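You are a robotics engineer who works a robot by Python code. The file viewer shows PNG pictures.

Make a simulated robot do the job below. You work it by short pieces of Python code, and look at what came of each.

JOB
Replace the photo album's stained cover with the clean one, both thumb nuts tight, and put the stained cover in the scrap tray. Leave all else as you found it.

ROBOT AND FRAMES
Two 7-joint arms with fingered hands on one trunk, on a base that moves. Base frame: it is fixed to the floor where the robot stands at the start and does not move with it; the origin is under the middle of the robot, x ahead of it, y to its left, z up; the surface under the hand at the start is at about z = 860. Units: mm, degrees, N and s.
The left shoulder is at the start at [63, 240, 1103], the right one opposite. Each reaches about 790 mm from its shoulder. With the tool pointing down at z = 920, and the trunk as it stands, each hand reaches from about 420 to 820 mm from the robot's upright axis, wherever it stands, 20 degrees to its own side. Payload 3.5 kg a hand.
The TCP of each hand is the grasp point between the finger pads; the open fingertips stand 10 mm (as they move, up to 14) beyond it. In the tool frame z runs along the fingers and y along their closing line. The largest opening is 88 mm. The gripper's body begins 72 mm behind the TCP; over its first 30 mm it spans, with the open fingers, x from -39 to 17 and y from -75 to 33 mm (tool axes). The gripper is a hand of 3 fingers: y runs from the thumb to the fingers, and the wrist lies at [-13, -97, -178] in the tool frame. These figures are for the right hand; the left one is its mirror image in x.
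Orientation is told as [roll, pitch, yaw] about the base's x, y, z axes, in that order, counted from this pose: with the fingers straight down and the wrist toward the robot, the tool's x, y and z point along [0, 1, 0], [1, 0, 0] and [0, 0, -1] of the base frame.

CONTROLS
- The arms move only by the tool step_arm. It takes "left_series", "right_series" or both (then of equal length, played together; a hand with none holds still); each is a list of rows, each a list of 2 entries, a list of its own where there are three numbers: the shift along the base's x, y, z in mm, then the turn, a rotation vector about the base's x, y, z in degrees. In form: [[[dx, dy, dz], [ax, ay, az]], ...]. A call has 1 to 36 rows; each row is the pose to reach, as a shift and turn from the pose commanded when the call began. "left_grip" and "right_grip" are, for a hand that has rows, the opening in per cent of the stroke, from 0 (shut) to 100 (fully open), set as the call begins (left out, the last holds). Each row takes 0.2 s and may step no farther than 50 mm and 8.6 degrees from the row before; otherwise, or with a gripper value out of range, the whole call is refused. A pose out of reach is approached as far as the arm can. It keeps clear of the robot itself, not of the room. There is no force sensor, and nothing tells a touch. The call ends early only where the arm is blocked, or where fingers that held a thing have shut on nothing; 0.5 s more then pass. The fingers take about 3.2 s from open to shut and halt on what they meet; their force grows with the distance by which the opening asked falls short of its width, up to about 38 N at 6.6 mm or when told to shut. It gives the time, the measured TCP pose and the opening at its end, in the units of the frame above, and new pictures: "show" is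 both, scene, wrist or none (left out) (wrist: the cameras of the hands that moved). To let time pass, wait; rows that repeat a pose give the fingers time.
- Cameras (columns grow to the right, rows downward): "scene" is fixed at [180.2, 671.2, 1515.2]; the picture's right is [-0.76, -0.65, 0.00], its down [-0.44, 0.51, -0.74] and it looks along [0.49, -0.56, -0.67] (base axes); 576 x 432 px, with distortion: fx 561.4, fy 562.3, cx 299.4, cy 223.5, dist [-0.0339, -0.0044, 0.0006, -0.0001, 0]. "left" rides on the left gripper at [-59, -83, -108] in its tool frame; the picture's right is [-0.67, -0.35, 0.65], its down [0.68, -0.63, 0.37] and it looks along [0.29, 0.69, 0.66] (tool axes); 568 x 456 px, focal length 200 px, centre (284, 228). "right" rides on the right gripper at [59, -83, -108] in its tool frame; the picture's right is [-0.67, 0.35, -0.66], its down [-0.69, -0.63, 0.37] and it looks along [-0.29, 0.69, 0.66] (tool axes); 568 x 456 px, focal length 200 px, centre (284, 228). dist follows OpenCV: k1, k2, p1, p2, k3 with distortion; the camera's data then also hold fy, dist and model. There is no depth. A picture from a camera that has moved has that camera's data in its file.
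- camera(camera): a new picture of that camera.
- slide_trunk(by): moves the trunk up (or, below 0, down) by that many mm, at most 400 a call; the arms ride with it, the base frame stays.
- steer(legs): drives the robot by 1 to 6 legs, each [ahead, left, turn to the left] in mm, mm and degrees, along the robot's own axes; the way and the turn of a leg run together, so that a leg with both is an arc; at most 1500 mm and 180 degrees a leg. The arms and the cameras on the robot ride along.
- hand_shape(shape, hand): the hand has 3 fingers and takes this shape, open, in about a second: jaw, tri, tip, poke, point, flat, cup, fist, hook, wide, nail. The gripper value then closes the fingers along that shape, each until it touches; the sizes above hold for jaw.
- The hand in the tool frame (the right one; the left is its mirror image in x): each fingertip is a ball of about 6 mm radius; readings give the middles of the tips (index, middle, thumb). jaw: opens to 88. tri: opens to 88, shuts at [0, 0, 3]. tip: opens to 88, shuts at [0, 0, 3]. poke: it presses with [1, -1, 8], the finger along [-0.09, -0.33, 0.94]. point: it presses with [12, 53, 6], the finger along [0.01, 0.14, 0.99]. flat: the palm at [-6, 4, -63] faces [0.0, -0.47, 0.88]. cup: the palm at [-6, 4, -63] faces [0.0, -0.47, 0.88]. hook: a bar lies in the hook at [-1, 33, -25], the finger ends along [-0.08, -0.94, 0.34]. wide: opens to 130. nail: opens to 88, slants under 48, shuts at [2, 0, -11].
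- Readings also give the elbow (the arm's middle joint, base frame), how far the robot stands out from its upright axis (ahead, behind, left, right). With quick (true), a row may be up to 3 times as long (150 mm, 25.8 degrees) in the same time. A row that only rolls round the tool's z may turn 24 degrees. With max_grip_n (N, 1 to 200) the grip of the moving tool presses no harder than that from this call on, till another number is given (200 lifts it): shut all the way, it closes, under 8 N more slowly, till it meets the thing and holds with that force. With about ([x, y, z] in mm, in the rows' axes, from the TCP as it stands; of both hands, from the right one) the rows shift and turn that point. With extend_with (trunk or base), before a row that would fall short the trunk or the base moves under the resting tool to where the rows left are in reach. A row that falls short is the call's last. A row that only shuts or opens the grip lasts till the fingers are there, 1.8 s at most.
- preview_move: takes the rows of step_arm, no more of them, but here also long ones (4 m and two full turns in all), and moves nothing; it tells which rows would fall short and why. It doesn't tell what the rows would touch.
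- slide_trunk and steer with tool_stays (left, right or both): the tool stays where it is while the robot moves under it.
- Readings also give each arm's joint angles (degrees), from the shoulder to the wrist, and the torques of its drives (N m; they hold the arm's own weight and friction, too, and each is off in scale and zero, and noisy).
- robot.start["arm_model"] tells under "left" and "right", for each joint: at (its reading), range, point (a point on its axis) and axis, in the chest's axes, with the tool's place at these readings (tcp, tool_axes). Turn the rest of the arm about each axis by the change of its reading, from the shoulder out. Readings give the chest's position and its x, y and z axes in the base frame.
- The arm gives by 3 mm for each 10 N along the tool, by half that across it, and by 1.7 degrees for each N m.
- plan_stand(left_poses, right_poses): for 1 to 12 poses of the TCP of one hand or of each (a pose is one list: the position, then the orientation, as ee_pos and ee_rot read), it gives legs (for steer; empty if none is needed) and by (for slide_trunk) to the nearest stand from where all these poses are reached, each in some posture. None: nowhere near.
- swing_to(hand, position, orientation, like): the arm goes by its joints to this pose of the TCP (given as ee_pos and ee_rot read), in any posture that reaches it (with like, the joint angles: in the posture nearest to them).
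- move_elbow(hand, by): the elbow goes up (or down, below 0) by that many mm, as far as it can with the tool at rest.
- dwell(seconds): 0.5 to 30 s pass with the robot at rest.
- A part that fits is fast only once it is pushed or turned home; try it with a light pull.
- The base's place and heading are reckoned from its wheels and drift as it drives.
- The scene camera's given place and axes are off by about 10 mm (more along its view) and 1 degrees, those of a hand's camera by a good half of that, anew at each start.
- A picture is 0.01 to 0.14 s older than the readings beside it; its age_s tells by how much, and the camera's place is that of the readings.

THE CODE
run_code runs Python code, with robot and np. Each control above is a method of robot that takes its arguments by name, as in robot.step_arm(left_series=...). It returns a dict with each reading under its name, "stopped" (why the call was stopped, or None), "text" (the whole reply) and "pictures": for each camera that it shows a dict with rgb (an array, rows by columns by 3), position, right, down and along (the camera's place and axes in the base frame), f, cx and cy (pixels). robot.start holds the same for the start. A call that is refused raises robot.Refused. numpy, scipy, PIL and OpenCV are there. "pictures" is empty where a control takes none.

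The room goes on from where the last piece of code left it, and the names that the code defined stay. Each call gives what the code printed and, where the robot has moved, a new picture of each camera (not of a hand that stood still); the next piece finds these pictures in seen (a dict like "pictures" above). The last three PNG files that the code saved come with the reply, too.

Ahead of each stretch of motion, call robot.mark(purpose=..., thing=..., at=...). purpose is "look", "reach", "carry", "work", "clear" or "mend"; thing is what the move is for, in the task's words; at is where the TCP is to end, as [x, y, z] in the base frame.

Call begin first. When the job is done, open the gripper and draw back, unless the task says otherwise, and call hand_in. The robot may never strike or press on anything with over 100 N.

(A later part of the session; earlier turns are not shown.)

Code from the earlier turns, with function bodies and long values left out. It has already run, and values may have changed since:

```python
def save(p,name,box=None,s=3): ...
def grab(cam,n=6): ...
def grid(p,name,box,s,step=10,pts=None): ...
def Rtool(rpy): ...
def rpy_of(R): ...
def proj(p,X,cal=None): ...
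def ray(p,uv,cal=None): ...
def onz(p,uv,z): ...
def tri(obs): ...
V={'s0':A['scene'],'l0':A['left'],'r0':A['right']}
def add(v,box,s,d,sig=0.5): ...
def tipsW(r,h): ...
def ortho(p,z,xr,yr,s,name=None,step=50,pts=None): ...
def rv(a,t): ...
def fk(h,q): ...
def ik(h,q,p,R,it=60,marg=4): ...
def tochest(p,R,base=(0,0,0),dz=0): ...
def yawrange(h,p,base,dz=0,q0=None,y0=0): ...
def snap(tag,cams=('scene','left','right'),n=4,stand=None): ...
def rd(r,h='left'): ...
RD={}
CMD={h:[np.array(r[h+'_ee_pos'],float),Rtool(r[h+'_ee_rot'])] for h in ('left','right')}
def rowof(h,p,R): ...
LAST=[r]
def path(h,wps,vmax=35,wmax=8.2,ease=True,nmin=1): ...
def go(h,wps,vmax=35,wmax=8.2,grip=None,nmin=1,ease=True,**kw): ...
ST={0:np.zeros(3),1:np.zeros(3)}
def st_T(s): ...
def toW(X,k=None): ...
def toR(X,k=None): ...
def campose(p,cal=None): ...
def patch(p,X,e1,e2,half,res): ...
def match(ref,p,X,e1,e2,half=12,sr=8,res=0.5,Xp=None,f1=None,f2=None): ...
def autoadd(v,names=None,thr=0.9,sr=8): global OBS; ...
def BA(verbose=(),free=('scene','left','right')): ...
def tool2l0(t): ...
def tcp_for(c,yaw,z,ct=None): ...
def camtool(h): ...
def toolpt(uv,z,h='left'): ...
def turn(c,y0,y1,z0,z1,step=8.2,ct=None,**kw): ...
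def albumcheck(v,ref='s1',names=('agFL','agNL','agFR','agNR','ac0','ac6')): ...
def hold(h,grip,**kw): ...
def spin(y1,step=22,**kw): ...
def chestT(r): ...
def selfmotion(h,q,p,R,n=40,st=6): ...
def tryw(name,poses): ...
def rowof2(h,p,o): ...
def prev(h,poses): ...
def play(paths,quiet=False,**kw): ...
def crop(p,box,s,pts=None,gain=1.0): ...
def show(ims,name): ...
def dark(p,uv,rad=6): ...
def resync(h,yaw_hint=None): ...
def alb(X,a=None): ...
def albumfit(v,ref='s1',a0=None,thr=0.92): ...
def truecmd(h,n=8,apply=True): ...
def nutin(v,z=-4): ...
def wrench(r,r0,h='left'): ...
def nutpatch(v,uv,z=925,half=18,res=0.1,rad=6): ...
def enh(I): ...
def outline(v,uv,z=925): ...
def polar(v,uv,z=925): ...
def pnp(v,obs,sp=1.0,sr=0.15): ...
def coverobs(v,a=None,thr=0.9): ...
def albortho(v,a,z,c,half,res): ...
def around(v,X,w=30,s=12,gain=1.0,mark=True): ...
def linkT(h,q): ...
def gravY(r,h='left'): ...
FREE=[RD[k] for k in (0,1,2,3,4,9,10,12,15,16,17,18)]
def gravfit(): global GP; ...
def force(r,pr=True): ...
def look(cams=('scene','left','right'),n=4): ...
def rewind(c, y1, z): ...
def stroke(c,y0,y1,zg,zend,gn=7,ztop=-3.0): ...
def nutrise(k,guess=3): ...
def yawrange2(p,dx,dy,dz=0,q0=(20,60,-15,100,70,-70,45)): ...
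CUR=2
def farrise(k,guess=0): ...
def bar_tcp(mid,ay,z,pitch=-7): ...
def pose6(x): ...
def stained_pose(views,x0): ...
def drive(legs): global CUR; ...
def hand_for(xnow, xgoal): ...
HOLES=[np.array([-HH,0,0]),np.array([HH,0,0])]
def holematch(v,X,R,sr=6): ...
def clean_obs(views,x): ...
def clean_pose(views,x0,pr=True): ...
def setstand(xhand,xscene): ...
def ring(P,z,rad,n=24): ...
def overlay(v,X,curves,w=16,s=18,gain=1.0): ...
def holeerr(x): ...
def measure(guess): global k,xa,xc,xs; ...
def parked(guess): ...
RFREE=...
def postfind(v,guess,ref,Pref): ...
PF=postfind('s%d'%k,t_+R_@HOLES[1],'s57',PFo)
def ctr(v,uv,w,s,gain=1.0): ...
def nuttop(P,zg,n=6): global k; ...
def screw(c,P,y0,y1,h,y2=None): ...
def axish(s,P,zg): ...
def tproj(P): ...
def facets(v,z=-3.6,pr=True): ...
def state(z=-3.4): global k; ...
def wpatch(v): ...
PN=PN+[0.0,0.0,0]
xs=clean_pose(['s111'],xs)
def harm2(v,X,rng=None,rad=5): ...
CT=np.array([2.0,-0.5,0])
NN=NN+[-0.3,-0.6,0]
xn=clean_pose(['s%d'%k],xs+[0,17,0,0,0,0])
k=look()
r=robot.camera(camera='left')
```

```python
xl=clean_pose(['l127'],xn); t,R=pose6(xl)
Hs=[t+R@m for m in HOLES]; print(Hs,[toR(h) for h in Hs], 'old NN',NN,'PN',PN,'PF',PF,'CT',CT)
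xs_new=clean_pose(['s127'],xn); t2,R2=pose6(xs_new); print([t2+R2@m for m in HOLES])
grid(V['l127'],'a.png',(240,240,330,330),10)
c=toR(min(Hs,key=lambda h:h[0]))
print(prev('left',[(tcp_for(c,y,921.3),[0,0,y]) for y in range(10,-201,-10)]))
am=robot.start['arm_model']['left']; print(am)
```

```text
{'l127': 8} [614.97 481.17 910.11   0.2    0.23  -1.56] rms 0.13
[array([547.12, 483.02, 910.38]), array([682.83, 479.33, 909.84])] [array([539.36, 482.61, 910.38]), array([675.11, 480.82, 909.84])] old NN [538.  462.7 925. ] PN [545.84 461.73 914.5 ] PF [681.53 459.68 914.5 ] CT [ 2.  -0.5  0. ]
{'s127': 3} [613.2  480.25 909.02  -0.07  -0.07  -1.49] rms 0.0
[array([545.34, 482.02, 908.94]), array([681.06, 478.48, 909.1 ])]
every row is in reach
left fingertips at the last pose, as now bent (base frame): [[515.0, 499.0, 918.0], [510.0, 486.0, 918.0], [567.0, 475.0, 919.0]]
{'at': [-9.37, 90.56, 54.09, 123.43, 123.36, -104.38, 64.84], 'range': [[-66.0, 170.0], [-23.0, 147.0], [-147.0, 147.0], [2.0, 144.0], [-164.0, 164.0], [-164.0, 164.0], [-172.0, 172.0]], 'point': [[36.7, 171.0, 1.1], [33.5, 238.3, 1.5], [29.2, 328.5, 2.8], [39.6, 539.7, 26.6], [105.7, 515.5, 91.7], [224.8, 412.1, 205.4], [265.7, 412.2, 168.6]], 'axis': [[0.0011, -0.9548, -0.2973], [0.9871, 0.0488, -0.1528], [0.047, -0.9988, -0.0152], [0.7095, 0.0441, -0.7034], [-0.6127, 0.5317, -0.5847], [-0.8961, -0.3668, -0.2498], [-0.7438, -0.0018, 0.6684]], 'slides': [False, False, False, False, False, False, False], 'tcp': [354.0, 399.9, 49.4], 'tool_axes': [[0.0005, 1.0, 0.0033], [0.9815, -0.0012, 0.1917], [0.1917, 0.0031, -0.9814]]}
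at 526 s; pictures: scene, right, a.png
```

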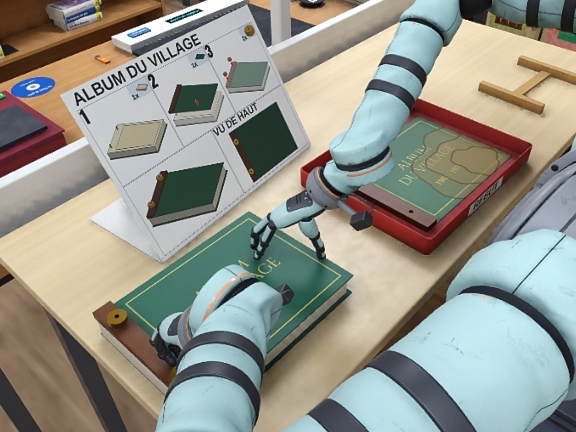

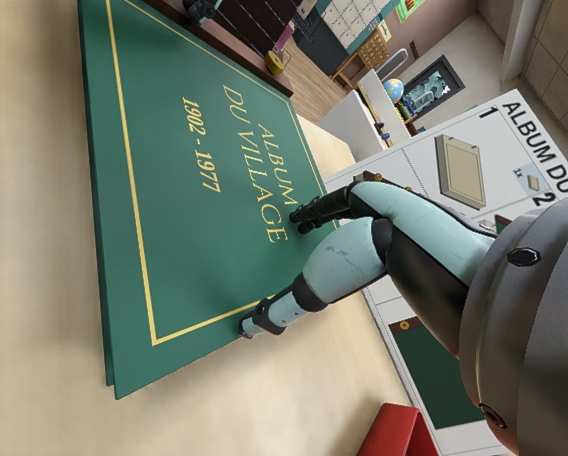

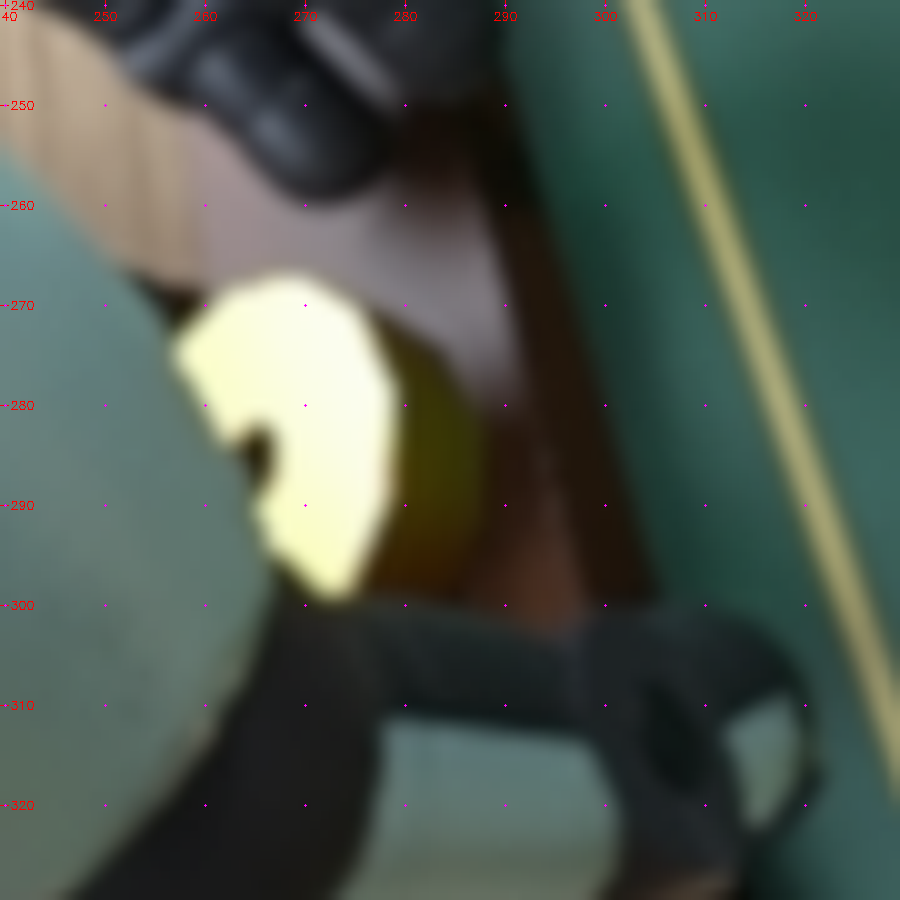

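```python
tp=toolpt((264.6,286),-3.6); cN=CMD['left'][0]+CMD['left'][1]@tp; print(tp,cN,c)
cN=np.r_[(cN[:2]+c[:2])/2,925]
p=tcp_for(cN,10,921.4)
robot.mark(purpose='mend',thing='near thumb nut',at=p.round(1).tolist())
r=go('left',[(p,[0,0,10])],vmax=7)
print(r['text'])
state(-3.4); save(V['l%d'%k],'a.png',box=(220,210,360,340),s=6)
```

```text
[22.12  3.94 -3.6 ] [538.88 483.29 924.75] [539.36 482.61 910.38]
left cmd [539.96 481.07 921.4 ] [ 0.  0. 10.]
t 526.8 stop None pos [540.8, 481.2, 922.0] rot [0.1, 0.2, 9.9] gap 44.0 
 tips [[-4.4, 28.0, 3.5], [8.9, 27.6, 4.1], [-0.6, -29.1, 2.7]] 
 q [15.1, 87.3, -41.8, 128.3, 46.2, -62.8, 94.1] tq [4.72, 10.08, 5.23, 1.5, -0.18, 0.01, -0.08] elbow [248.1, 651.9, 1216.5]
time_s: 526.8
left_ee_pos: [540.8, 481.2, 922.0]
left_ee_rot: [0.1, 0.2, 9.9]
left_finger_gap: 44.0
left_shape: jaw
left_fingertips: [[-4.4, 28.0, 3.5], [8.9, 27.6, 4.1], [-0.6, -29.1, 2.7]]
left_joint angles: [15.1, 87.3, -41.8, 128.3, 46.2, -62.8, 94.1]
left_joint torques: [4.72, 10.08, 5.23, 1.5, -0.18, 0.01, -0.08]
left_elbow: [248.1, 651.9, 1216.5]
right_ee_pos: [586.6, 227.2, 908.4]
right_ee_rot: [0.1, -1.4, 40.3]
right_finger_gap: 86.0
right_shape: jaw
right_fingertips: [[5.2, 49.2, 2.0], [-9.5, 50.7, 2.6], [0.1, -50.8, 1.0]]
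right_joint angles: [93.9, 16.6, -107.7, 94.7, -155.2, 50.8, -102.5]
right_joint torques: [6.59, 2.4, -0.66, 0.17, 1.26, 0.71, 0.03]
right_elbow: [518.3, -87.1, 1251.4]
left joints allow a turn about the tool's z of: [30.0, -60.0]
trunk travel left (down, up): [-319.0, 136.0]
robot x, y, heading: [172.2, 109.3, 0.5]
stands out: [476.0, 262.0, 605.0, 300.0]
chest position: [156.3, 113.7, 1243.9]
chest axes: [[0.9987, 0.0102, -0.0503], [-0.0103, 0.9999, -0.0016], [0.0502, 0.0022, 0.9987]]
l128 in hand 14.5  world 25.4  amp 0.17 yaw 9.9
    nut [ 2.6 -0.9] F [ 0.6  0.3 -0.3] Mz 0.12 t7 -0.05 lag -0.1 gap 44.0 [[-4.4, 28.0, 3.5], [8.9, 27.6, 4.1], [-0.6, -29.1, 2.7]]
at 527 s; pictures: scene, left, a.png
```

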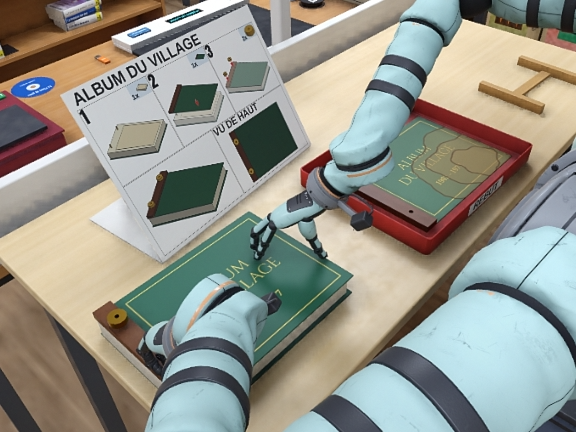

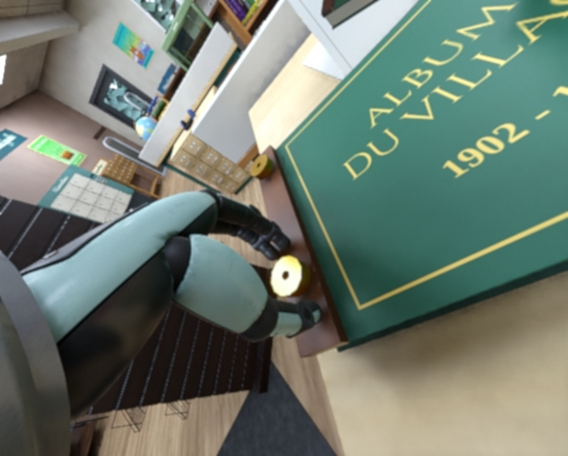

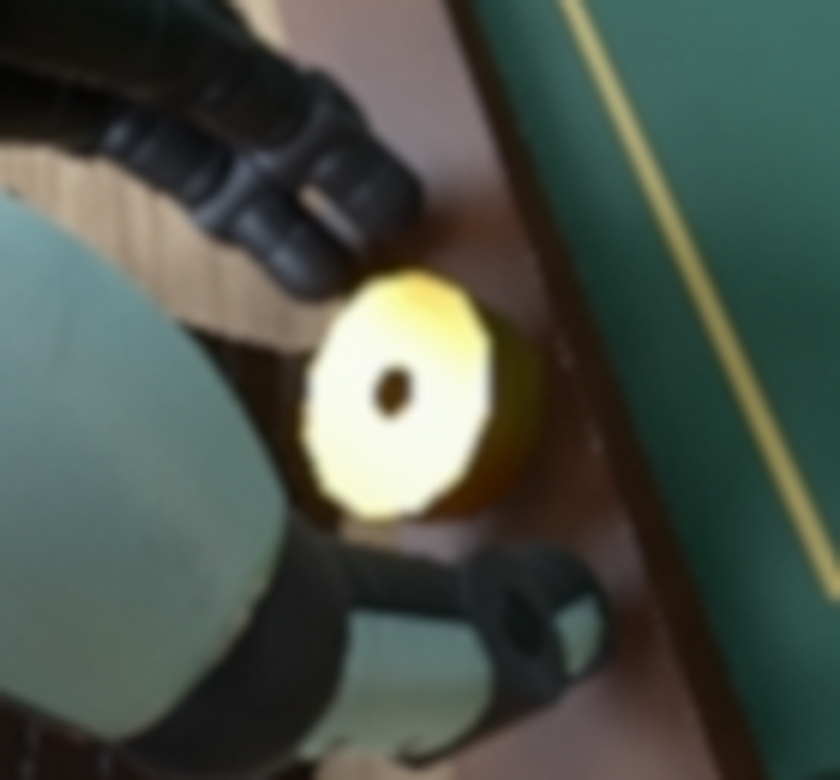

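```python
k=look(('right','scene')); save(V['r%d'%k],'a.png',box=(180,270,330,400),s=6); save(V['s%d'%k],'b.png',box=(230,200,370,310),s=7)
print(wrench(LAST[0],RFREE,'right'))
from scipy.spatial.transform import Rotation as Rot
def fkL(q,r):
    am=robot.start['arm_model']['left']; P=np.array(am['point'],float); A=np.array(am['axis'],float); A/=np.linalg.norm(A,axis=1)[:,None]
    R=np.eye(3); t=np.zeros(3); ax=[]; pt=[]
    for i in range(7):
        ax.append(R@A[i]); pt.append(R@P[i]+t)
        Ri=Rot.from_rotvec(A[i]*np.radians(q[i]-am['at'][i])).as_matrix(); t=t+R@(P[i]-Ri@P[i]); R=R@Ri
    C=np.array(r['chest axes']).T; c=np.array(r['chest position'])
    p=C@(R@np.array(am['tcp'])+t)+c; Rt=C@R@np.array(am['tool_axes']).T
    ax=np.array(ax)@C.T; pt=np.array(pt)@C.T+c
    J=np.vstack([np.cross(ax,p-pt).T,ax.T*200]); return p,Rt,J,pt
r=LAST[0]; q=np.array(r['left_joint angles']); print(fkL(q,r)[:2])
for y in range(10,-201,-10):
    q0=q.copy()
    for it in range(30):
        p,Rt,J,pt=fkL(q,r); e=np.r_[tcp_for(cN,y,921.4)-p,200*Rot.from_matrix(Rtool([0,0,y])@Rt.T).as_rotvec()]
        q=q+np.degrees(np.linalg.pinv(J)@e)*0.4
    print(y,q.round(0),'dq',np.abs(q-q0).max().round(1),'smin',np.linalg.svd(J)[1][-1].round(0),'elbow',pt[3].round(0))
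```

```text
(array([-1.57, -4.84, 12.75]), array([0.03, 0.09, 0.25]))
(array([537.94, 480.03, 923.67]), array([[-0.17,  0.98, -0.  ],
       [ 0.98,  0.17,  0.  ],
       [ 0.  , -0.  , -1.  ]]))
10 [ 15.  87. -42. 128.  46. -62.  94.] dq 0.7 smin 70.0 elbow [ 244.  650. 1215.]
0 [ 15.  90. -43. 126.  46. -50.  81.] dq 13.1 smin 62.0 elbow [ 241.  651. 1230.]
-10 [ 17.  92. -46. 124.  49. -39.  65.] dq 15.4 smin 49.0 elbow [ 241.  651. 1243.]
-20 [ 22.  94. -52. 121.  58. -29.  45.] dq 20.0 smin 37.0 elbow [ 245.  651. 1254.]
-30 [ 29.  96. -60. 118.  76. -22.  17.] dq 28.4 smin 27.0 elbow [ 252.  649. 1263.]
-40 [ 32.  95. -62. 114. 103. -23. -17.] dq 33.7 smin 27.0 elbow [ 257.  648. 1263.]
-50 [ 30.  93. -58. 110. 122. -31. -39.] dq 22.2 smin 39.0 elbow [ 259.  648. 1254.]
-60 [ 29.  91. -55. 106. 132. -41. -52.] dq 12.5 smin 53.0 elbow [ 263.  648. 1243.]
-70 [ 30.  88. -53. 102. 138. -51. -60.] dq 10.3 smin 66.0 elbow [ 271.  646. 1232.]
-80 [ 31.  86. -53.  98. 141. -61. -65.] dq 10.3 smin 76.0 elbow [ 281.  643. 1222.]
-90 [ 34.  83. -53.  95. 144. -71. -70.] dq 10.0 smin 77.0 elbow [ 293.  638. 1213.]
-100 [ 37.  80. -54.  91. 146. -81. -74.] dq 9.5 smin 76.0 elbow [ 306.  633. 1206.]
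-110 [ 39.  78. -55.  88. 148. -90. -77.] dq 9.0 smin 76.0 elbow [ 319.  627. 1200.]
-120 [ 42.  75. -56.  86. 149. -98. -80.] dq 8.3 smin 75.0 elbow [ 332.  620. 1195.]
-130 [  45.   73.  -58.   84.  150. -106.  -84.] dq 7.7 smin 75.0 elbow [ 345.  613. 1192.]
-140 [  47.   71.  -59.   83.  151. -113.  -87.] dq 7.0 smin 75.0 elbow [ 356.  606. 1190.]
-150 [  49.   69.  -61.   83.  151. -119.  -90.] dq 6.3 smin 75.0 elbow [ 366.  600. 1188.]
-160 [  51.   67.  -62.   83.  150. -125.  -93.] dq 5.6 smin 75.0 elbow [ 374.  594. 1187.]
-170 [  52.   66.  -64.   84.  149. -130.  -97.] dq 5.0 smin 76.0 elbow [ 381.  589. 1186.]
-180 [  53.   65.  -65.   85.  148. -134. -100.] dq 4.4 smin 77.0 elbow [ 386.  585. 1185.]
-190 [  54.   65.  -65.   88.  146. -138. -104.] dq 4.0 smin 78.0 elbow [ 389.  583. 1184.]
-200 [  54.   64.  -65.   91.  144. -142. -108.] dq 3.8 smin 78.0 elbow [ 390.  581. 1183.]
at 527 s; pictures: a.png, b.png
```

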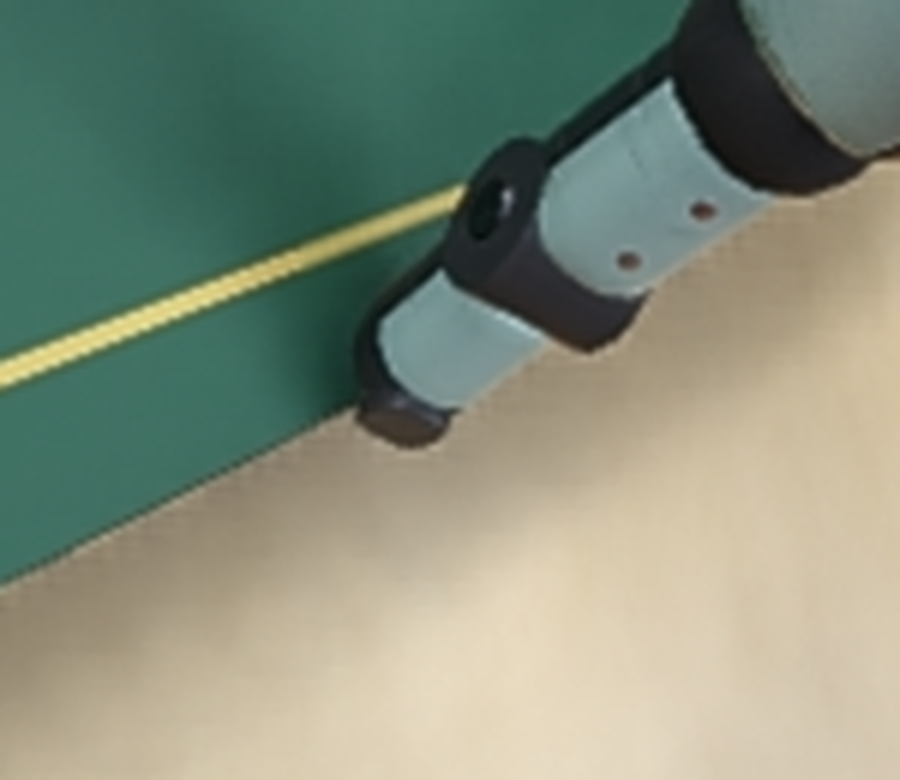

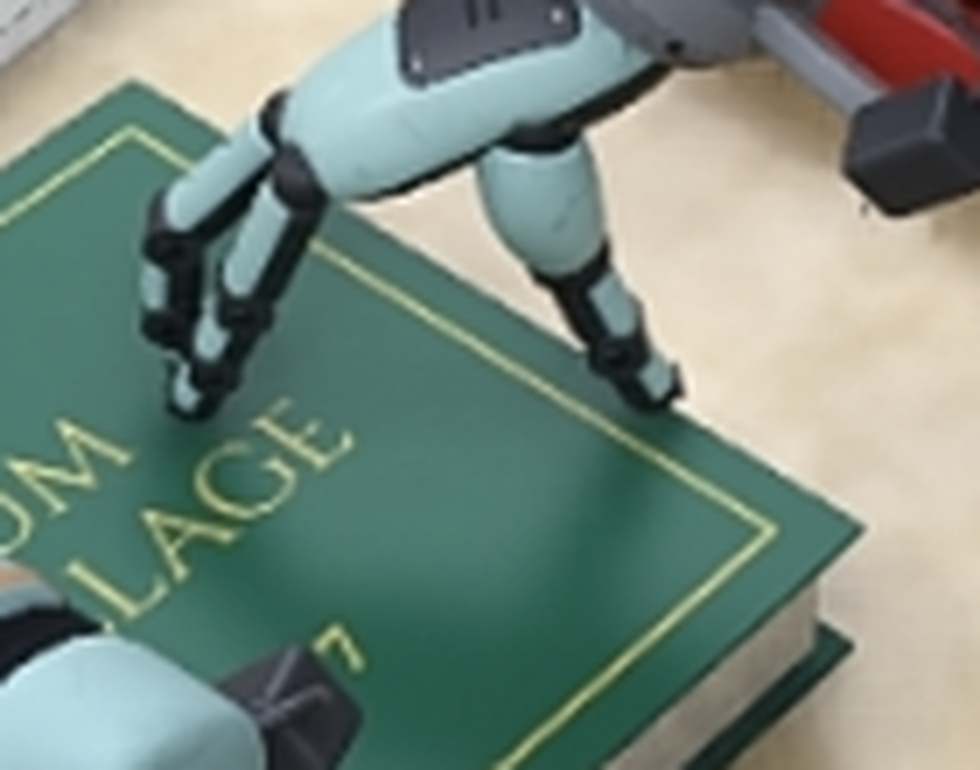

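```python
r=LAST[0]; q=np.array(r['left_joint angles']); fam={}
z0=fkL(q,r)[3][3][2]
for i in range(400):
    p,Rt,J,pt=fkL(q,r); n=np.linalg.svd(J)[2][-1]
    if fkL(q+n*0.1,r)[3][3][2]>pt[3][2]: n=-n
    e=np.r_[tcp_for(cN,10,921.4)-p,200*Rot.from_matrix(Rtool([0,0,10])@Rt.T).as_rotvec()]
    q=q+n*0.6+np.degrees(np.linalg.pinv(J)@e)*0.6
    d=int((z0-pt[3][2])//40)*40
    if d not in fam: fam[d]=q.copy()
for d,qq in fam.items():
    q=qq.copy(); m=0; sm=999
    for y in range(10,-201,-10):
        q0=q.copy()
        for it in range(20):
            p,Rt,J,pt=fkL(q,r); e=np.r_[tcp_for(cN,y,921.4)-p,200*Rot.from_matrix(Rtool([0,0,y])@Rt.T).as_rotvec()]
            q=q+np.degrees(np.linalg.pinv(J)@e)*0.5
        m=max(m,np.abs(q-q0).max()); sm=min(sm,np.linalg.svd(J)[1][-1])
    print(d,qq.round(0),fkL(qq,r)[3][3].round(0),'max dq',round(m,1),'smin',round(sm),'end',q.round(0))
for kk,rr in RD.items():
    if kk>95 and abs(rr['left_ee_pos'][0]-538)<8: print(kk,rr['left_ee_rot'][2],rr['left_joint angles'],rr['left_elbow'])
```

```text
0 [ 15.  87. -41. 128.  46. -63.  94.] [ 243.  650. 1215.] max dq 33.7 smin 27 end [  54.   64.  -65.   91.  144. -141. -108.]
40 [  4.  79. -27. 127.  50. -68.  86.] [ 223.  646. 1176.] max dq 27.3 smin 34 end [  50.   62.  -59.   90.  147. -150. -101.]
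80 [ -2.  71. -16. 127.  52. -74.  78.] [ 205.  634. 1134.] max dq 21.9 smin 45 end [  47.   61.  -55.   90.  150. -156.  -97.]
120 [ -4.  62.  -9. 126.  54. -80.  71.] [ 191.  616. 1095.] max dq 17.9 smin 57 end [  46.   60.  -52.   90.  153. -160.  -93.]
160 [ -6.  52.  -3. 126.  55. -87.  64.] [ 181.  588. 1054.] max dq 15.1 smin 71 end [  45.   60.  -50.   90.  156. -165.  -89.]
200 [ -6.  41.   3. 126.  55. -94.  56.] [ 178.  551. 1015.] max dq 13.0 smin 73 end [  44.   59.  -49.   90.  159. -169.  -84.]
240 [  -4.   27.   11.  126.   54. -102.   47.] [183. 494. 976.] max dq 10.7 smin 73 end [  43.   59.  -48.   90.  164. -175.  -79.]
114 90.0 [15.7, -2.7, 8.7, 117.6, 22.9, -158.8, 129.0] [289.4, 338.3, 955.4]
115 90.0 [15.2, -2.2, 8.6, 117.5, 22.9, -158.1, 128.8] [285.1, 340.2, 953.1]
116 90.0 [14.6, -1.7, 8.0, 116.8, 22.8, -156.8, 129.1] [282.5, 344.1, 951.0]
117 169.9 [51.2, 62.4, -59.9, 90.8, 149.4, -143.9, -94.9] [392.9, 576.4, 1166.8]
118 90.2 [14.0, 1.7, 5.7, 116.9, 33.8, -165.0, 139.9] [284.4, 359.6, 954.6]
119 170.0 [51.9, 62.9, -61.4, 91.0, 148.5, -141.6, -96.7] [393.5, 582.7, 1176.5]
120 80.2 [11.1, 6.7, 2.1, 120.3, 36.0, -159.0, 131.4] [266.4, 389.2, 949.9]
121 160.1 [55.2, 63.5, -66.6, 93.8, 144.6, -140.2, -104.1] [395.9, 578.9, 1184.7]
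122 79.9 [10.9, 9.8, 0.2, 120.2, 44.6, -164.7, 139.6] [268.6, 400.2, 953.0]
123 159.8 [55.1, 63.2, -66.6, 93.5, 144.7, -140.4, -104.5] [399.2, 577.9, 1181.9]
124 80.0 [10.9, 9.7, 0.0, 120.2, 44.8, -165.0, 140.3] [266.2, 401.6, 951.5]
125 160.0 [53.9, 62.9, -64.9, 93.3, 145.2, -142.0, -103.3] [397.1, 578.1, 1180.6]
126 9.9 [16.0, 84.6, -42.3, 130.1, 45.8, -66.9, 96.5] [253.2, 647.6, 1202.8]
127 9.9 [16.0, 84.6, -42.3, 130.1, 45.8, -66.9, 96.5] [253.2, 647.6, 1202.8]
128 9.9 [15.1, 87.3, -41.8, 128.3, 46.2, -62.8, 94.1] [248.1, 651.9, 1216.5]
129 9.9 [15.1, 87.3, -41.8, 128.3, 46.2, -62.8, 94.1] [248.1, 651.9, 1216.5]
at 527 s; pictures: none, as the robot has not moved
```

```python
robot.mark(purpose='mend',thing='near thumb nut',at=CMD['left'][0].round(1).tolist())
r=robot.move_elbow(hand='left',by=-170); LAST[0]=r; print(r['text'])
truecmd('left',apply=False)
state(-3.4); clean_pose(['s%d'%k],xs_new); clean_pose(['l%d'%k],xs_new)
```

```text
time_s: 528.2
left_ee_pos: [541.2, 480.7, 922.4]
left_ee_rot: [0.1, 0.2, 9.9]
left_finger_gap: 44.0
left_shape: jaw
left_fingertips: [[-4.4, 28.0, 3.5], [8.9, 27.6, 4.1], [-0.6, -29.1, 2.7]]
left_joint angles: [-5.9, 50.9, -1.8, 127.1, 55.5, -88.5, 63.9]
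left_joint torques: [4.01, 8.2, 4.26, 4.27, -0.19, 0.17, 0.0]
left_elbow: [181.6, 585.9, 1052.5]
right_ee_pos: [586.5, 227.1, 908.4]
right_ee_rot: [0.1, -1.4, 40.3]
right_finger_gap: 87.7
right_shape: jaw
right_fingertips: [[5.2, 49.2, 2.0], [-9.5, 50.7, 2.6], [0.1, -50.8, 1.0]]
right_joint angles: [94.0, 16.6, -107.7, 94.8, -155.1, 50.8, -102.6]
right_joint torques: [7.15, 1.72, -0.4, -0.2, 1.3, 0.83, 0.03]
right_elbow: [519.4, -83.8, 1250.8]
trunk travel left (down, up): [-319.0, 136.0]
robot x, y, heading: [172.2, 109.3, 0.5]
stands out: [476.0, 262.0, 553.0, 300.0]
chest position: [156.5, 113.3, 1243.2]
chest axes: [[0.9987, 0.0103, -0.0507], [-0.0104, 0.9999, -0.0013], [0.0507, 0.0019, 0.9987]]
cmd offset [ 0.09 -0.24  0.51]
l130 in hand 14.9  world 25.0  amp 0.17 yaw 9.9
    nut [ 2.1 -0.2] F [-0.9  0.2 -0.2] Mz -0.08 t7 0.03 lag -0.1 gap 44.0 [[-4.4, 28.0, 3.5], [8.9, 27.6, 4.1], [-0.6, -29.1, 2.7]]
{'s130': 3} [613.2  480.23 909.03  -0.07  -0.07  -1.49] rms 0.0
{'l130': 8} [614.07 481.67 910.21   0.22  -0.11  -1.49] rms 0.15
at 528 s; pictures: scene
```

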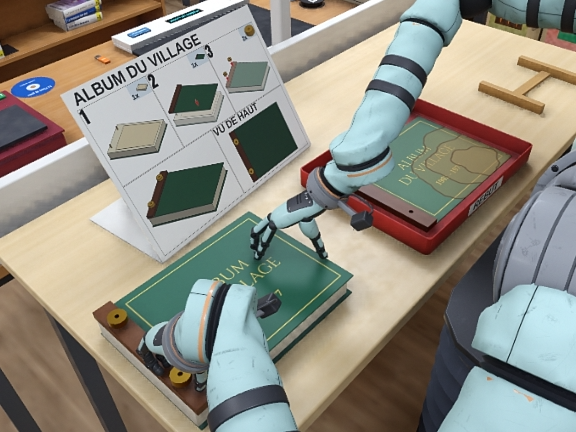

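```python
xs_old=xs.copy(); t0_,R0_=pose6(xs_old); xs=xs_new.copy(); t,R=pose6(xs)
PN_old,PF_old=PN.copy(),PF.copy()
PN=t+R@R0_.T@(PN_old-t0_); PF=t+R@R0_.T@(PF_old-t0_); print(xs_old,PN,PF)
print('near',axish('s130',PN,925),'far',axish('s130',PF,924.3))
truecmd('left',n=24)
NN=cN.copy()
robot.mark(purpose='work',thing='near thumb nut',at=tcp_for(NN,-85,921.3).round(1).tolist())
go('left',[(tcp_for(NN,10,921.4),[0,0,10])],grip=0,max_grip_n=8)
state(-3.2)
```

```text
[612.92 460.82 909.33  -0.02  -0.05  -0.71] [546.13 482.08 914.17] [681.79 478.18 914.23]
near (np.float64(927.08), np.float64(1.29)) far (np.float64(924.52), np.float64(0.03))
cmd offset [ 0.1  -0.18  0.53]
left cmd [539.96 481.07 921.4 ] [ 0.  0. 10.]
t 530.1 stop None pos [540.9, 480.7, 922.2] rot [0.1, 0.1, 9.9] gap 18.9 
 tips [[-4.6, 15.4, 3.9], [10.5, 15.9, 3.9], [0.7, -17.8, 2.0]] 
 q [-6.0, 51.0, -1.9, 127.2, 55.3, -88.3, 63.9] tq [3.5, 7.88, 4.09, 3.84, -0.04, 0.1, -0.04] elbow [182.7, 585.7, 1055.6]
l131 in hand 13.8  world 26.1  amp 0.16 yaw 9.9
    nut [2.2 0.3] F [-0.5 -0.   0.8] Mz 0.00 t7 -0.01 lag -0.1 gap 18.9 [[-4.6, 15.4, 3.9], [10.5, 15.9, 3.9], [0.7, -17.8, 2.0]]
at 530 s; pictures: scene, right, left
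```

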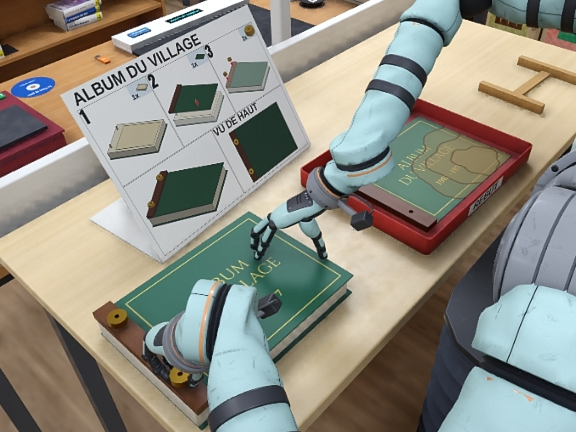

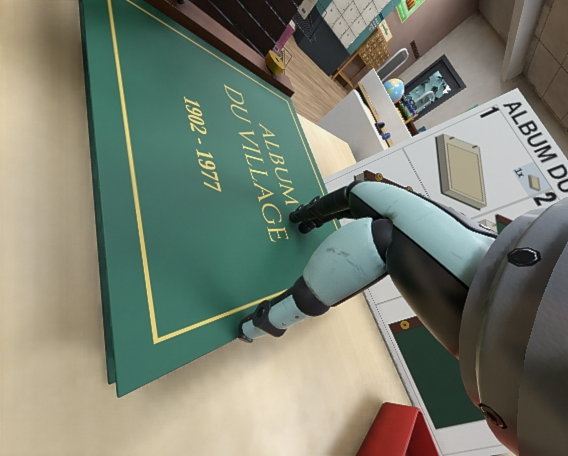

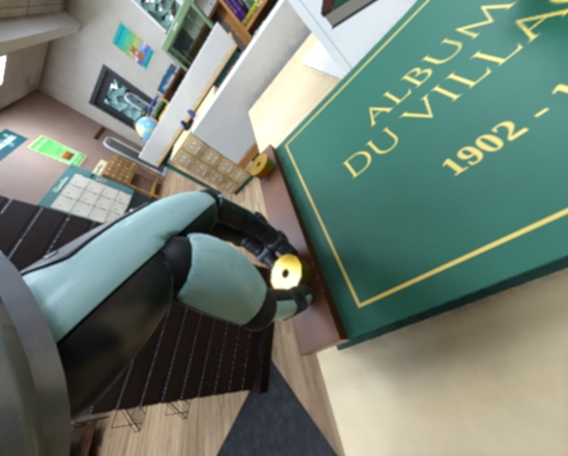

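```python
turn(NN,10,-85,921.4,921.2,step=6.5)
state(-3.4); clean_pose(['s%d'%k],xs)
```

```text
left cmd [537.17 482.28 921.2 ] [  0.   0. -85.]
t 533.6 stop None pos [538.3, 481.2, 919.6] rot [-0.1, 0.0, -85.3] gap 21.8 
 tips [[-4.3, 15.6, 3.0], [10.2, 15.0, 2.9], [-0.7, -17.6, 1.9]] 
 q [11.7, 65.1, -12.7, 96.0, 129.0, -93.9, -47.4] tq [5.8, 11.77, 5.34, 1.79, -0.1, -0.31, -0.03] elbow [255.6, 622.9, 1118.8]
l132 in hand 8.3  world 26.4  amp 0.11 yaw -85.3
    nut [2.2 1.1] F [-1.1 -2.2  0.9] Mz 0.04 t7 -0.00 lag -0.3 gap 21.8 [[-4.3, 15.6, 3.0], [10.2, 15.0, 2.9], [-0.7, -17.6, 1.9]]
{'s132': 10} [613.06 480.25 909.75   0.08  -0.05  -1.48] rms 0.07
at 534 s; pictures: scene, right, left
```

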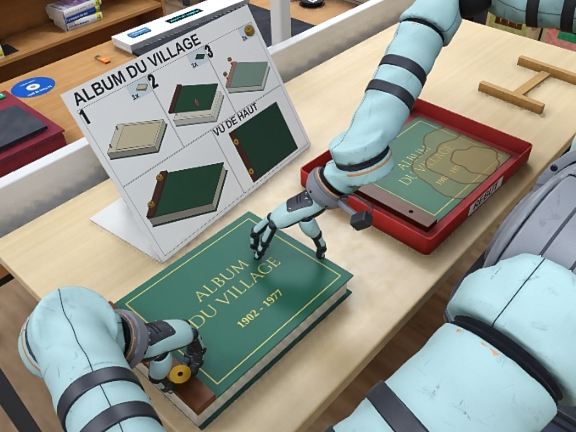

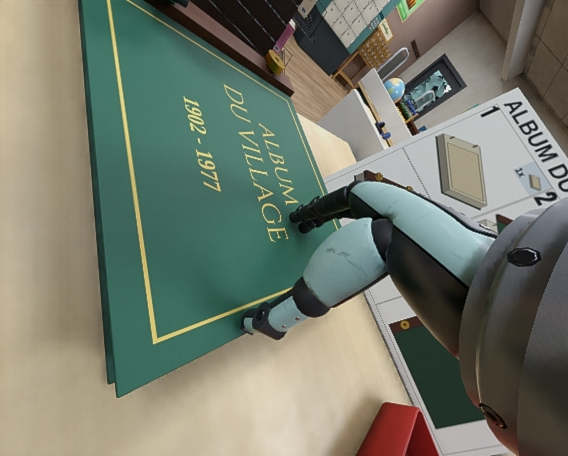

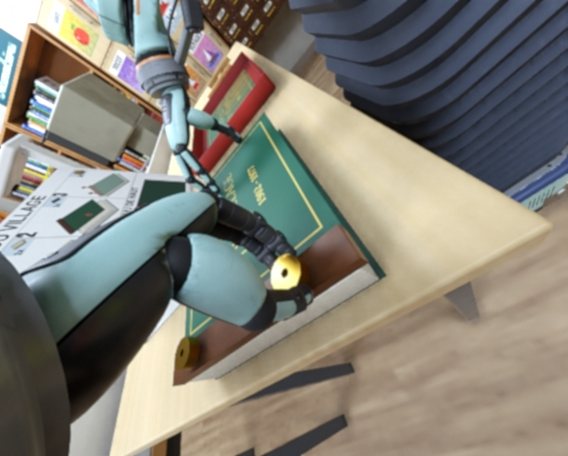

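```python
xq=clean_pose(['s132'],xs); t,R=pose6(xq); PN2=t+R@R0_.T@(PN_old-t0_); PF2=t+R@R0_.T@(PF_old-t0_)
print('near',axish('s132',PN,924.6),axish('s132',PN2,924.6),'far',axish('s132',PF,924.3),axish('s132',PF2,924.3))
show([around('s132',np.r_[PN[:2],918],24,14,1.2,False),around('s132',np.r_[PF[:2],918],24,14,1.2,False)],'a.png')
turn(NN,-85,-103,921.2,921.8,step=4.5,max_grip_n=28,left_grip=0)
state(-3.8)
```

```text
{'s132': 10} [613.06 480.25 909.75   0.08  -0.05  -1.48] rms 0.07
near (np.float64(924.6), np.float64(0.38)) (np.float64(924.74), np.float64(0.3)) far (np.float64(920.0), np.float64(9.35)) (np.float64(920.0), np.float64(9.27))
left cmd [537.06 482.91 921.8 ] [   0.    0. -103.]
t 537.2 stop None pos [534.0, 483.9, 920.6] rot [-0.1, 0.1, -103.1] gap 15.9 
 tips [[-5.9, 11.8, 2.2], [12.3, 15.5, 3.0], [-0.8, -14.7, 2.1]] 
 q [19.1, 64.5, -18.9, 90.8, 137.1, -107.4, -56.1] tq [9.67, 10.25, 6.84, 1.99, 0.26, 0.89, -0.19] elbow [288.7, 615.4, 1120.2]
l133 in hand 4.5  world 12.4  amp 0.15 yaw -103.1
    nut [5.4 1.2] F [ 6.1 -0.5  0.6] Mz -0.02 t7 -0.16 lag -0.1 gap 15.9 [[-5.9, 11.8, 2.2], [12.3, 15.5, 3.0], [-0.8, -14.7, 2.1]]
at 537 s; pictures: scene, left, a.png
```

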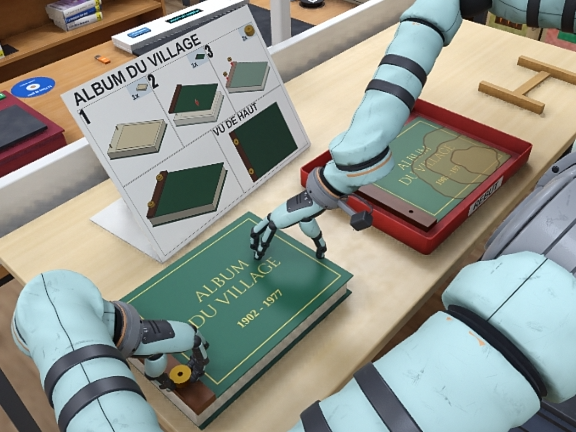

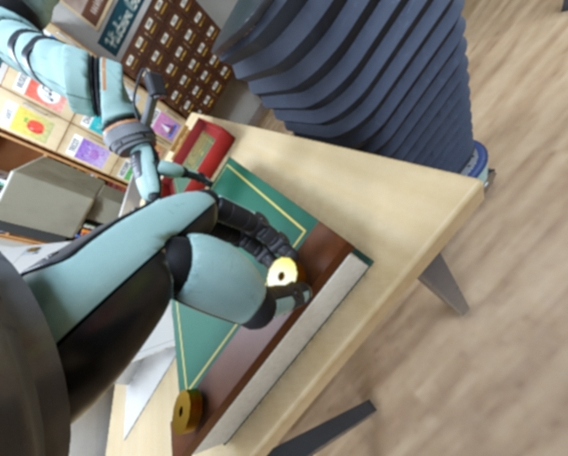

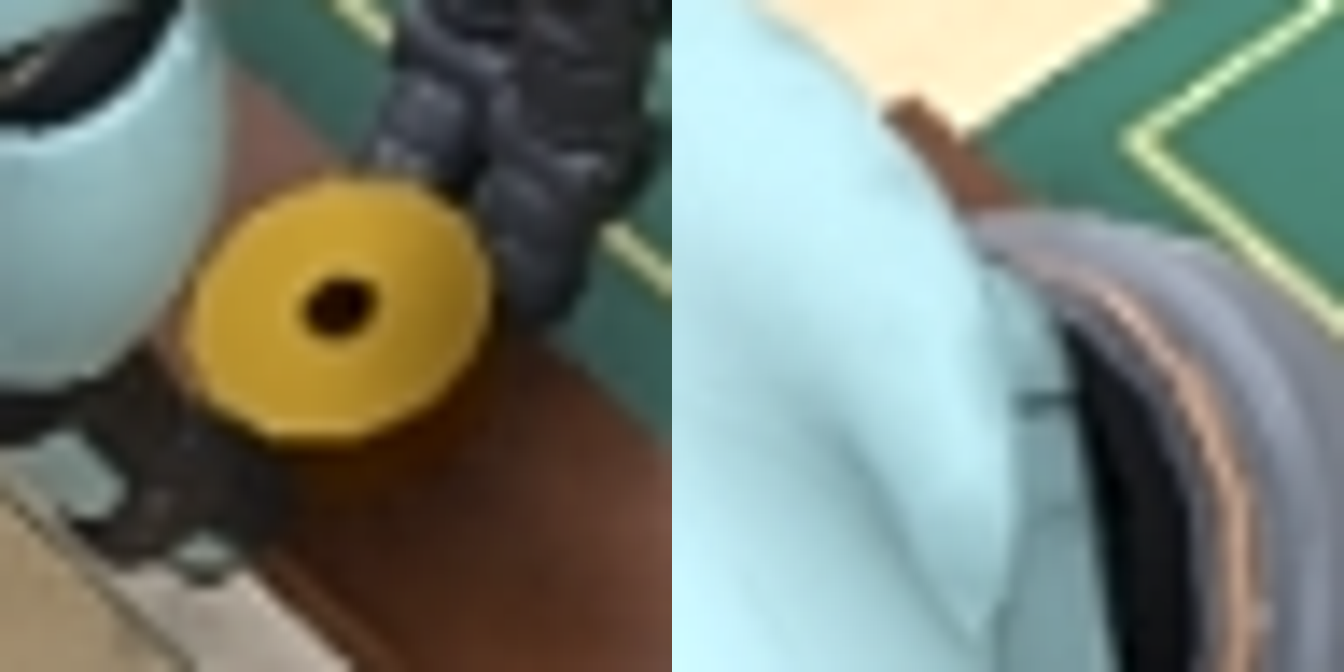

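```python
for kk,rr in RD.items():
    if kk>85 and (abs(rr['left_ee_pos'][0]-674)<12 or kk>130) and rr['left_ee_pos'][2]<926 and 'l%d'%kk in V:
        v='l%d'%kk; z=rr['left_ee_pos'][2]-924.5
        tp=toolpt(dark(V[v],dark(V[v],(285,273),9)),z); F,M=force(rr,False); t7=rr['left_joint torques'][6]-(gravY(rr)@GP)[6]
        ph=facets(v,z,False)
        print(kk,rr['left_ee_pos'],rr['left_ee_rot'][2],'nut',tp[:2].round(1),'w %.1f'%((rr['left_ee_rot'][2]+90-ph)%30),'F',F.round(1),'Mz %.2f t7 %.2f'%(M[2],t7),rr['left_finger_gap'],rr['left_fingertips'])
save(V['l133'],'a.png',box=(230,215,340,335),s=7)
```

```text
86 [673.1, 463.1, 923.6] -130.2 nut [5.7 2.6] w 24.8 F [ 0.2 -1.2  1.4] Mz -0.00 t7 -0.04 22.4 [[-4.8, 15.0, 3.0], [10.2, 16.7, 2.8], [-1.7, -18.2, 1.8]]
87 [675.4, 463.1, 924.1] 100.3 nut [3.7 2.2] w 21.1 F [ 0.5 -0.6 -0.9] Mz 0.08 t7 -0.06 43.1 [[-5.5, 27.6, 3.0], [8.9, 28.4, 2.8], [0.3, -29.0, 3.3]]
88 [673.0, 462.8, 923.3] -150.0 nut [4.2 2.5] w 17.0 F [-1.9  0.4  0.2] Mz 0.03 t7 0.07 19.7 [[-4.7, 15.0, 3.0], [10.0, 14.7, 2.4], [0.0, -16.4, 2.9]]
89 [676.4, 462.9, 924.2] 99.8 nut [3.9 2.2] w 16.2 F [-0.4  0.2  0.1] Mz 0.11 t7 -0.06 42.1 [[-5.4, 27.8, 2.5], [9.2, 28.2, 2.8], [0.1, -29.6, 3.2]]
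90 [674.1, 463.8, 923.1] -150.0 nut [4.5 2.6] w 16.6 F [-1.8 -1.2  0.3] Mz 0.01 t7 0.07 19.9 [[-5.1, 15.2, 2.8], [8.6, 14.6, 4.0], [-0.3, -17.0, 2.2]]
91 [676.7, 463.2, 922.9] 100.2 nut [2.9 1.5] w 16.5 F [ 0.7 -0.5 -0.5] Mz -0.06 t7 0.04 42.6 [[-5.2, 27.9, 2.8], [9.0, 27.7, 3.1], [-0.2, -28.6, 2.9]]
92 [673.4, 464.0, 922.4] -150.2 nut [3.9 2.5] w 13.6 F [-0.6  2.6  1.7] Mz 0.08 t7 -0.00 17.5 [[-4.9, 15.8, 3.0], [8.4, 15.8, 3.3], [0.2, -17.6, 2.3]]
93 [677.6, 462.4, 922.0] 100.1 nut [3.1 0.8] w 15.1 F [ 0.3 -0.4 -0.1] Mz -0.02 t7 -0.01 43.8 [[-5.1, 27.8, 3.1], [9.4, 28.2, 3.0], [-0.6, -27.8, 2.9]]
94 [673.4, 462.4, 921.2] -150.1 nut [3.1 0.6] w 13.6 F [-0.7 -0.8  1.1] Mz 0.06 t7 -0.01 21.2 [[-4.3, 14.9, 2.4], [9.8, 15.4, 2.3], [-2.0, -18.7, 2.5]]
95 [676.2, 463.5, 920.8] 100.0 nut [ 2.4 -0.3] w 15.2 F [ 1.  -0.1  0.3] Mz 0.04 t7 -0.06 44.3 [[-5.2, 28.4, 2.9], [8.9, 28.3, 2.5], [0.1, -29.4, 2.3]]
96 [675.9, 463.1, 920.4] 100.0 nut [ 2.3 -0.3] w 15.1 F [ 1.5 -0.4 -1. ] Mz -0.04 t7 -0.00 20.4 [[-4.8, 15.5, 4.5], [9.5, 14.8, 2.7], [0.1, -19.0, 0.9]]
97 [672.7, 459.6, 921.7] -44.8 nut [3.3 0.9] w 25.1 F [-1.2 -1.4  0.6] Mz 0.10 t7 -0.11 18.6 [[-4.8, 15.5, 4.5], [9.5, 14.8, 2.7], [0.5, -17.9, 1.7]]
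98 [673.6, 462.1, 921.0] -65.0 nut [3.4 0.9] w 6.8 F [-1.5 -0.   1.2] Mz 0.03 t7 0.01 18.5 [[-6.8, 13.4, 2.9], [10.2, 14.4, 3.1], [-0.3, -17.2, 1.8]]
99 [673.7, 460.7, 921.7] -84.9 nut [3.7 1.2] w 19.7 F [-1.1 -0.5  0.6] Mz 0.08 t7 0.01 18.7 [[-6.8, 13.4, 2.9], [10.2, 14.4, 3.1], [-0.3, -17.2, 1.8]]
100 [672.5, 462.1, 920.7] -105.3 nut [3.5 0.2] w 27.6 F [ 1.6 -2.4  1.9] Mz 0.02 t7 -0.07 18.5 [[-4.1, 13.6, 2.6], [10.2, 14.4, 3.1], [-0.3, -17.2, 1.8]]
101 [672.4, 463.0, 920.7] -125.1 nut [2.9 0.1] w 12.0 F [ 0.3 -2.8  1.5] Mz 0.07 t7 -0.08 17.9 [[-3.3, 14.8, 3.0], [10.2, 14.4, 3.1], [-1.1, -17.3, 2.2]]
102 [672.8, 465.4, 920.7] -145.2 nut [3.6 0.2] w 14.5 F [ 0.2 -2.8  2.1] Mz 0.06 t7 -0.05 18.3 [[-4.5, 14.3, 3.3], [10.2, 14.4, 3.1], [0.8, -17.6, 1.6]]
103 [673.4, 464.1, 920.4] -160.1 nut [ 3.9 -0.2] w 1.4 F [ 0.2 -3.3  2.5] Mz 0.11 t7 -0.11 17.3 [[-4.5, 14.3, 3.3], [10.2, 14.4, 3.1], [2.5, -16.8, 2.6]]
104 [672.8, 460.0, 921.3] -75.1 nut [ 3.8 -0.9] w 29.3 F [0.1 0.6 0.4] Mz 0.01 t7 0.01 45.1 [[-4.9, 28.4, 2.8], [8.5, 28.0, 2.8], [0.0, -28.4, 3.2]]
105 [674.6, 458.7, 920.2] -75.1 nut [ 1.4 -1.7] w 2.9 F [ 0.3 -1.2 -0.1] Mz 0.00 t7 -0.06 21.5 [[-5.6, 13.2, 3.3], [8.8, 17.7, 4.2], [-0.2, -19.1, 1.7]]
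106 [673.8, 462.7, 922.3] -92.9 nut [2.9 1.2] w 17.3 F [ 2.7  1.5 -0.5] Mz 0.10 t7 -0.14 16.0 [[-8.1, 13.3, 2.9], [9.4, 14.6, 2.6], [-0.9, -17.3, 1.8]]
107 [674.0, 462.8, 922.3] -111.0 nut [2.6 1. ] w 4.4 F [ 1.5  0.3 -0.9] Mz 0.08 t7 -0.12 15.9 [[-6.8, 12.7, 2.4], [9.8, 14.3, 1.9], [-3.2, -17.5, 2.2]]
108 [673.5, 461.9, 921.0] -124.4 nut [1.5 0.3] w 22.6 F [ 4.4 -0.3 -1.3] Mz 0.33 t7 -0.35 15.7 [[-6.4, 14.5, 2.6], [9.8, 14.3, 1.9], [-1.9, -15.5, 2.5]]
109 [673.7, 463.3, 920.9] -138.5 nut [2.  0.3] w 18.6 F [ 4.6 -4.2  0.7] Mz 0.35 t7 -0.44 16.0 [[-4.7, 14.7, 4.0], [10.8, 14.2, 2.9], [-2.8, -15.8, 1.6]]
110 [674.2, 462.9, 920.8] -139.1 nut [0.9 0.6] w 18.0 F [-0.  -0.1  0.2] Mz 0.01 t7 -0.01 44.2 [[-4.9, 28.4, 3.0], [9.2, 27.7, 3.0], [-0.8, -29.1, 1.2]]
131 [540.9, 480.7, 922.2] 9.9 nut [2.7 1. ] w 26.6 F [-0.5 -0.   0.8] Mz 0.00 t7 -0.01 18.9 [[-4.6, 15.4, 3.9], [10.5, 15.9, 3.9], [0.7, -17.8, 2.0]]
132 [538.3, 481.2, 919.6] -85.3 nut [ 1.3 -0. ] w 26.3 F [-1.1 -2.2  0.9] Mz 0.04 t7 -0.00 21.8 [[-4.3, 15.6, 3.0], [10.2, 15.0, 2.9], [-0.7, -17.6, 1.9]]
133 [534.0, 483.9, 920.6] -103.1 nut [5.3 1.1] w 12.4 F [ 6.1 -0.5  0.6] Mz -0.02 t7 -0.16 15.9 [[-5.9, 11.8, 2.2], [12.3, 15.5, 3.0], [-0.8, -14.7, 2.1]]
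at 537 s; pictures: a.png
```

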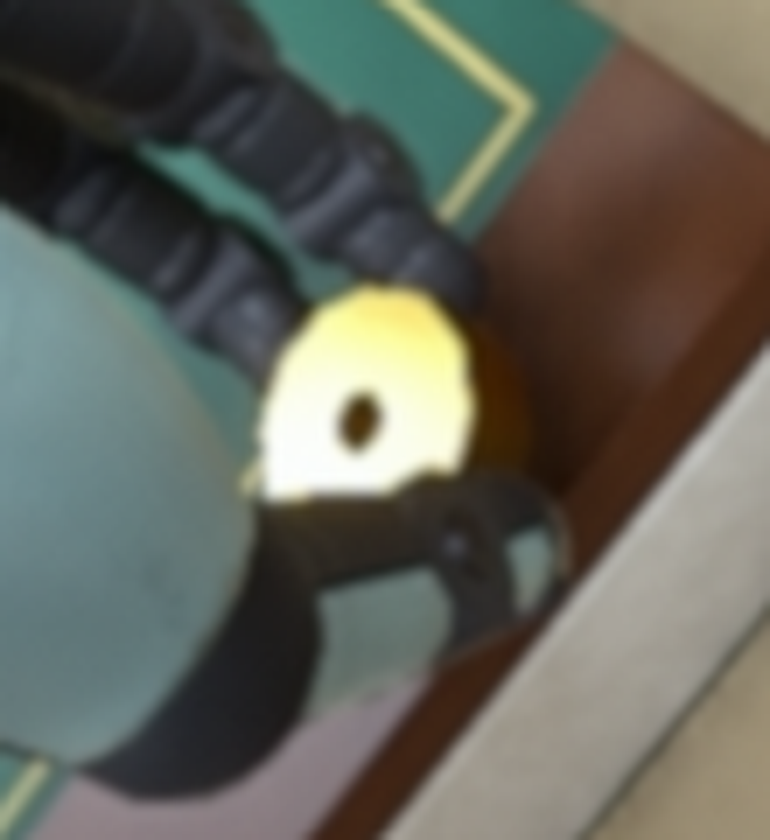

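```python
CT2=np.array([1.2,-1.0,0])
robot.mark(purpose='work',thing='near thumb nut',at=tcp_for(NN,-75,921.8,CT2).round(1).tolist())
hold('left',45)
turn(NN,-103,-75,921.8,921.8,step=7,ct=CT2)
state(LAST[0]['left_ee_pos'][2]-924.5); clean_pose(['s%d'%k],xs); print(axish('s%d'%k,PN,924.6))
```

```text
left cmd [537.06 482.91 921.8 ] [   0.    0. -103.]
t 538.7 stop None pos [537.4, 482.6, 921.6] rot [0.0, 0.0, -103.1] gap 39.8 
 tips [[-4.8, 25.7, 3.1], [9.9, 26.1, 4.7], [-0.4, -27.0, 3.0]] 
 q [19.2, 64.5, -18.8, 90.7, 137.2, -107.4, -56.2] tq [6.9, 11.0, 5.64, 2.56, 0.28, 0.09, 0.0] elbow [289.1, 615.9, 1122.0]
left cmd [538.22 481.67 921.8 ] [  0.   0. -75.]
t 540.1 stop None pos [538.1, 480.6, 921.1] rot [-0.1, 0.2, -75.0] gap 39.5 
 tips [[-4.8, 25.7, 3.1], [8.6, 26.0, 3.5], [-0.4, -26.8, 3.6]] 
 q [7.5, 65.2, -9.4, 99.9, 123.1, -86.5, -40.3] tq [5.91, 10.0, 5.59, 2.27, 0.31, 0.1, -0.07] elbow [241.0, 621.3, 1114.8]
l134 in hand 24.9  world 20.1  amp 0.13 yaw -75.0
    nut [ 1.8 -0. ] F [0.1 0.2 1. ] Mz 0.10 t7 -0.04 lag 0.0 gap 39.5 [[-4.8, 25.7, 3.1], [8.6, 26.0, 3.5], [-0.4, -26.8, 3.6]]
{'s134': 11} [613.57 480.06 909.37   0.04   0.01  -1.55] rms 0.08
(np.float64(924.54), np.float64(0.41))
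at 540 s; pictures: scene, left
```

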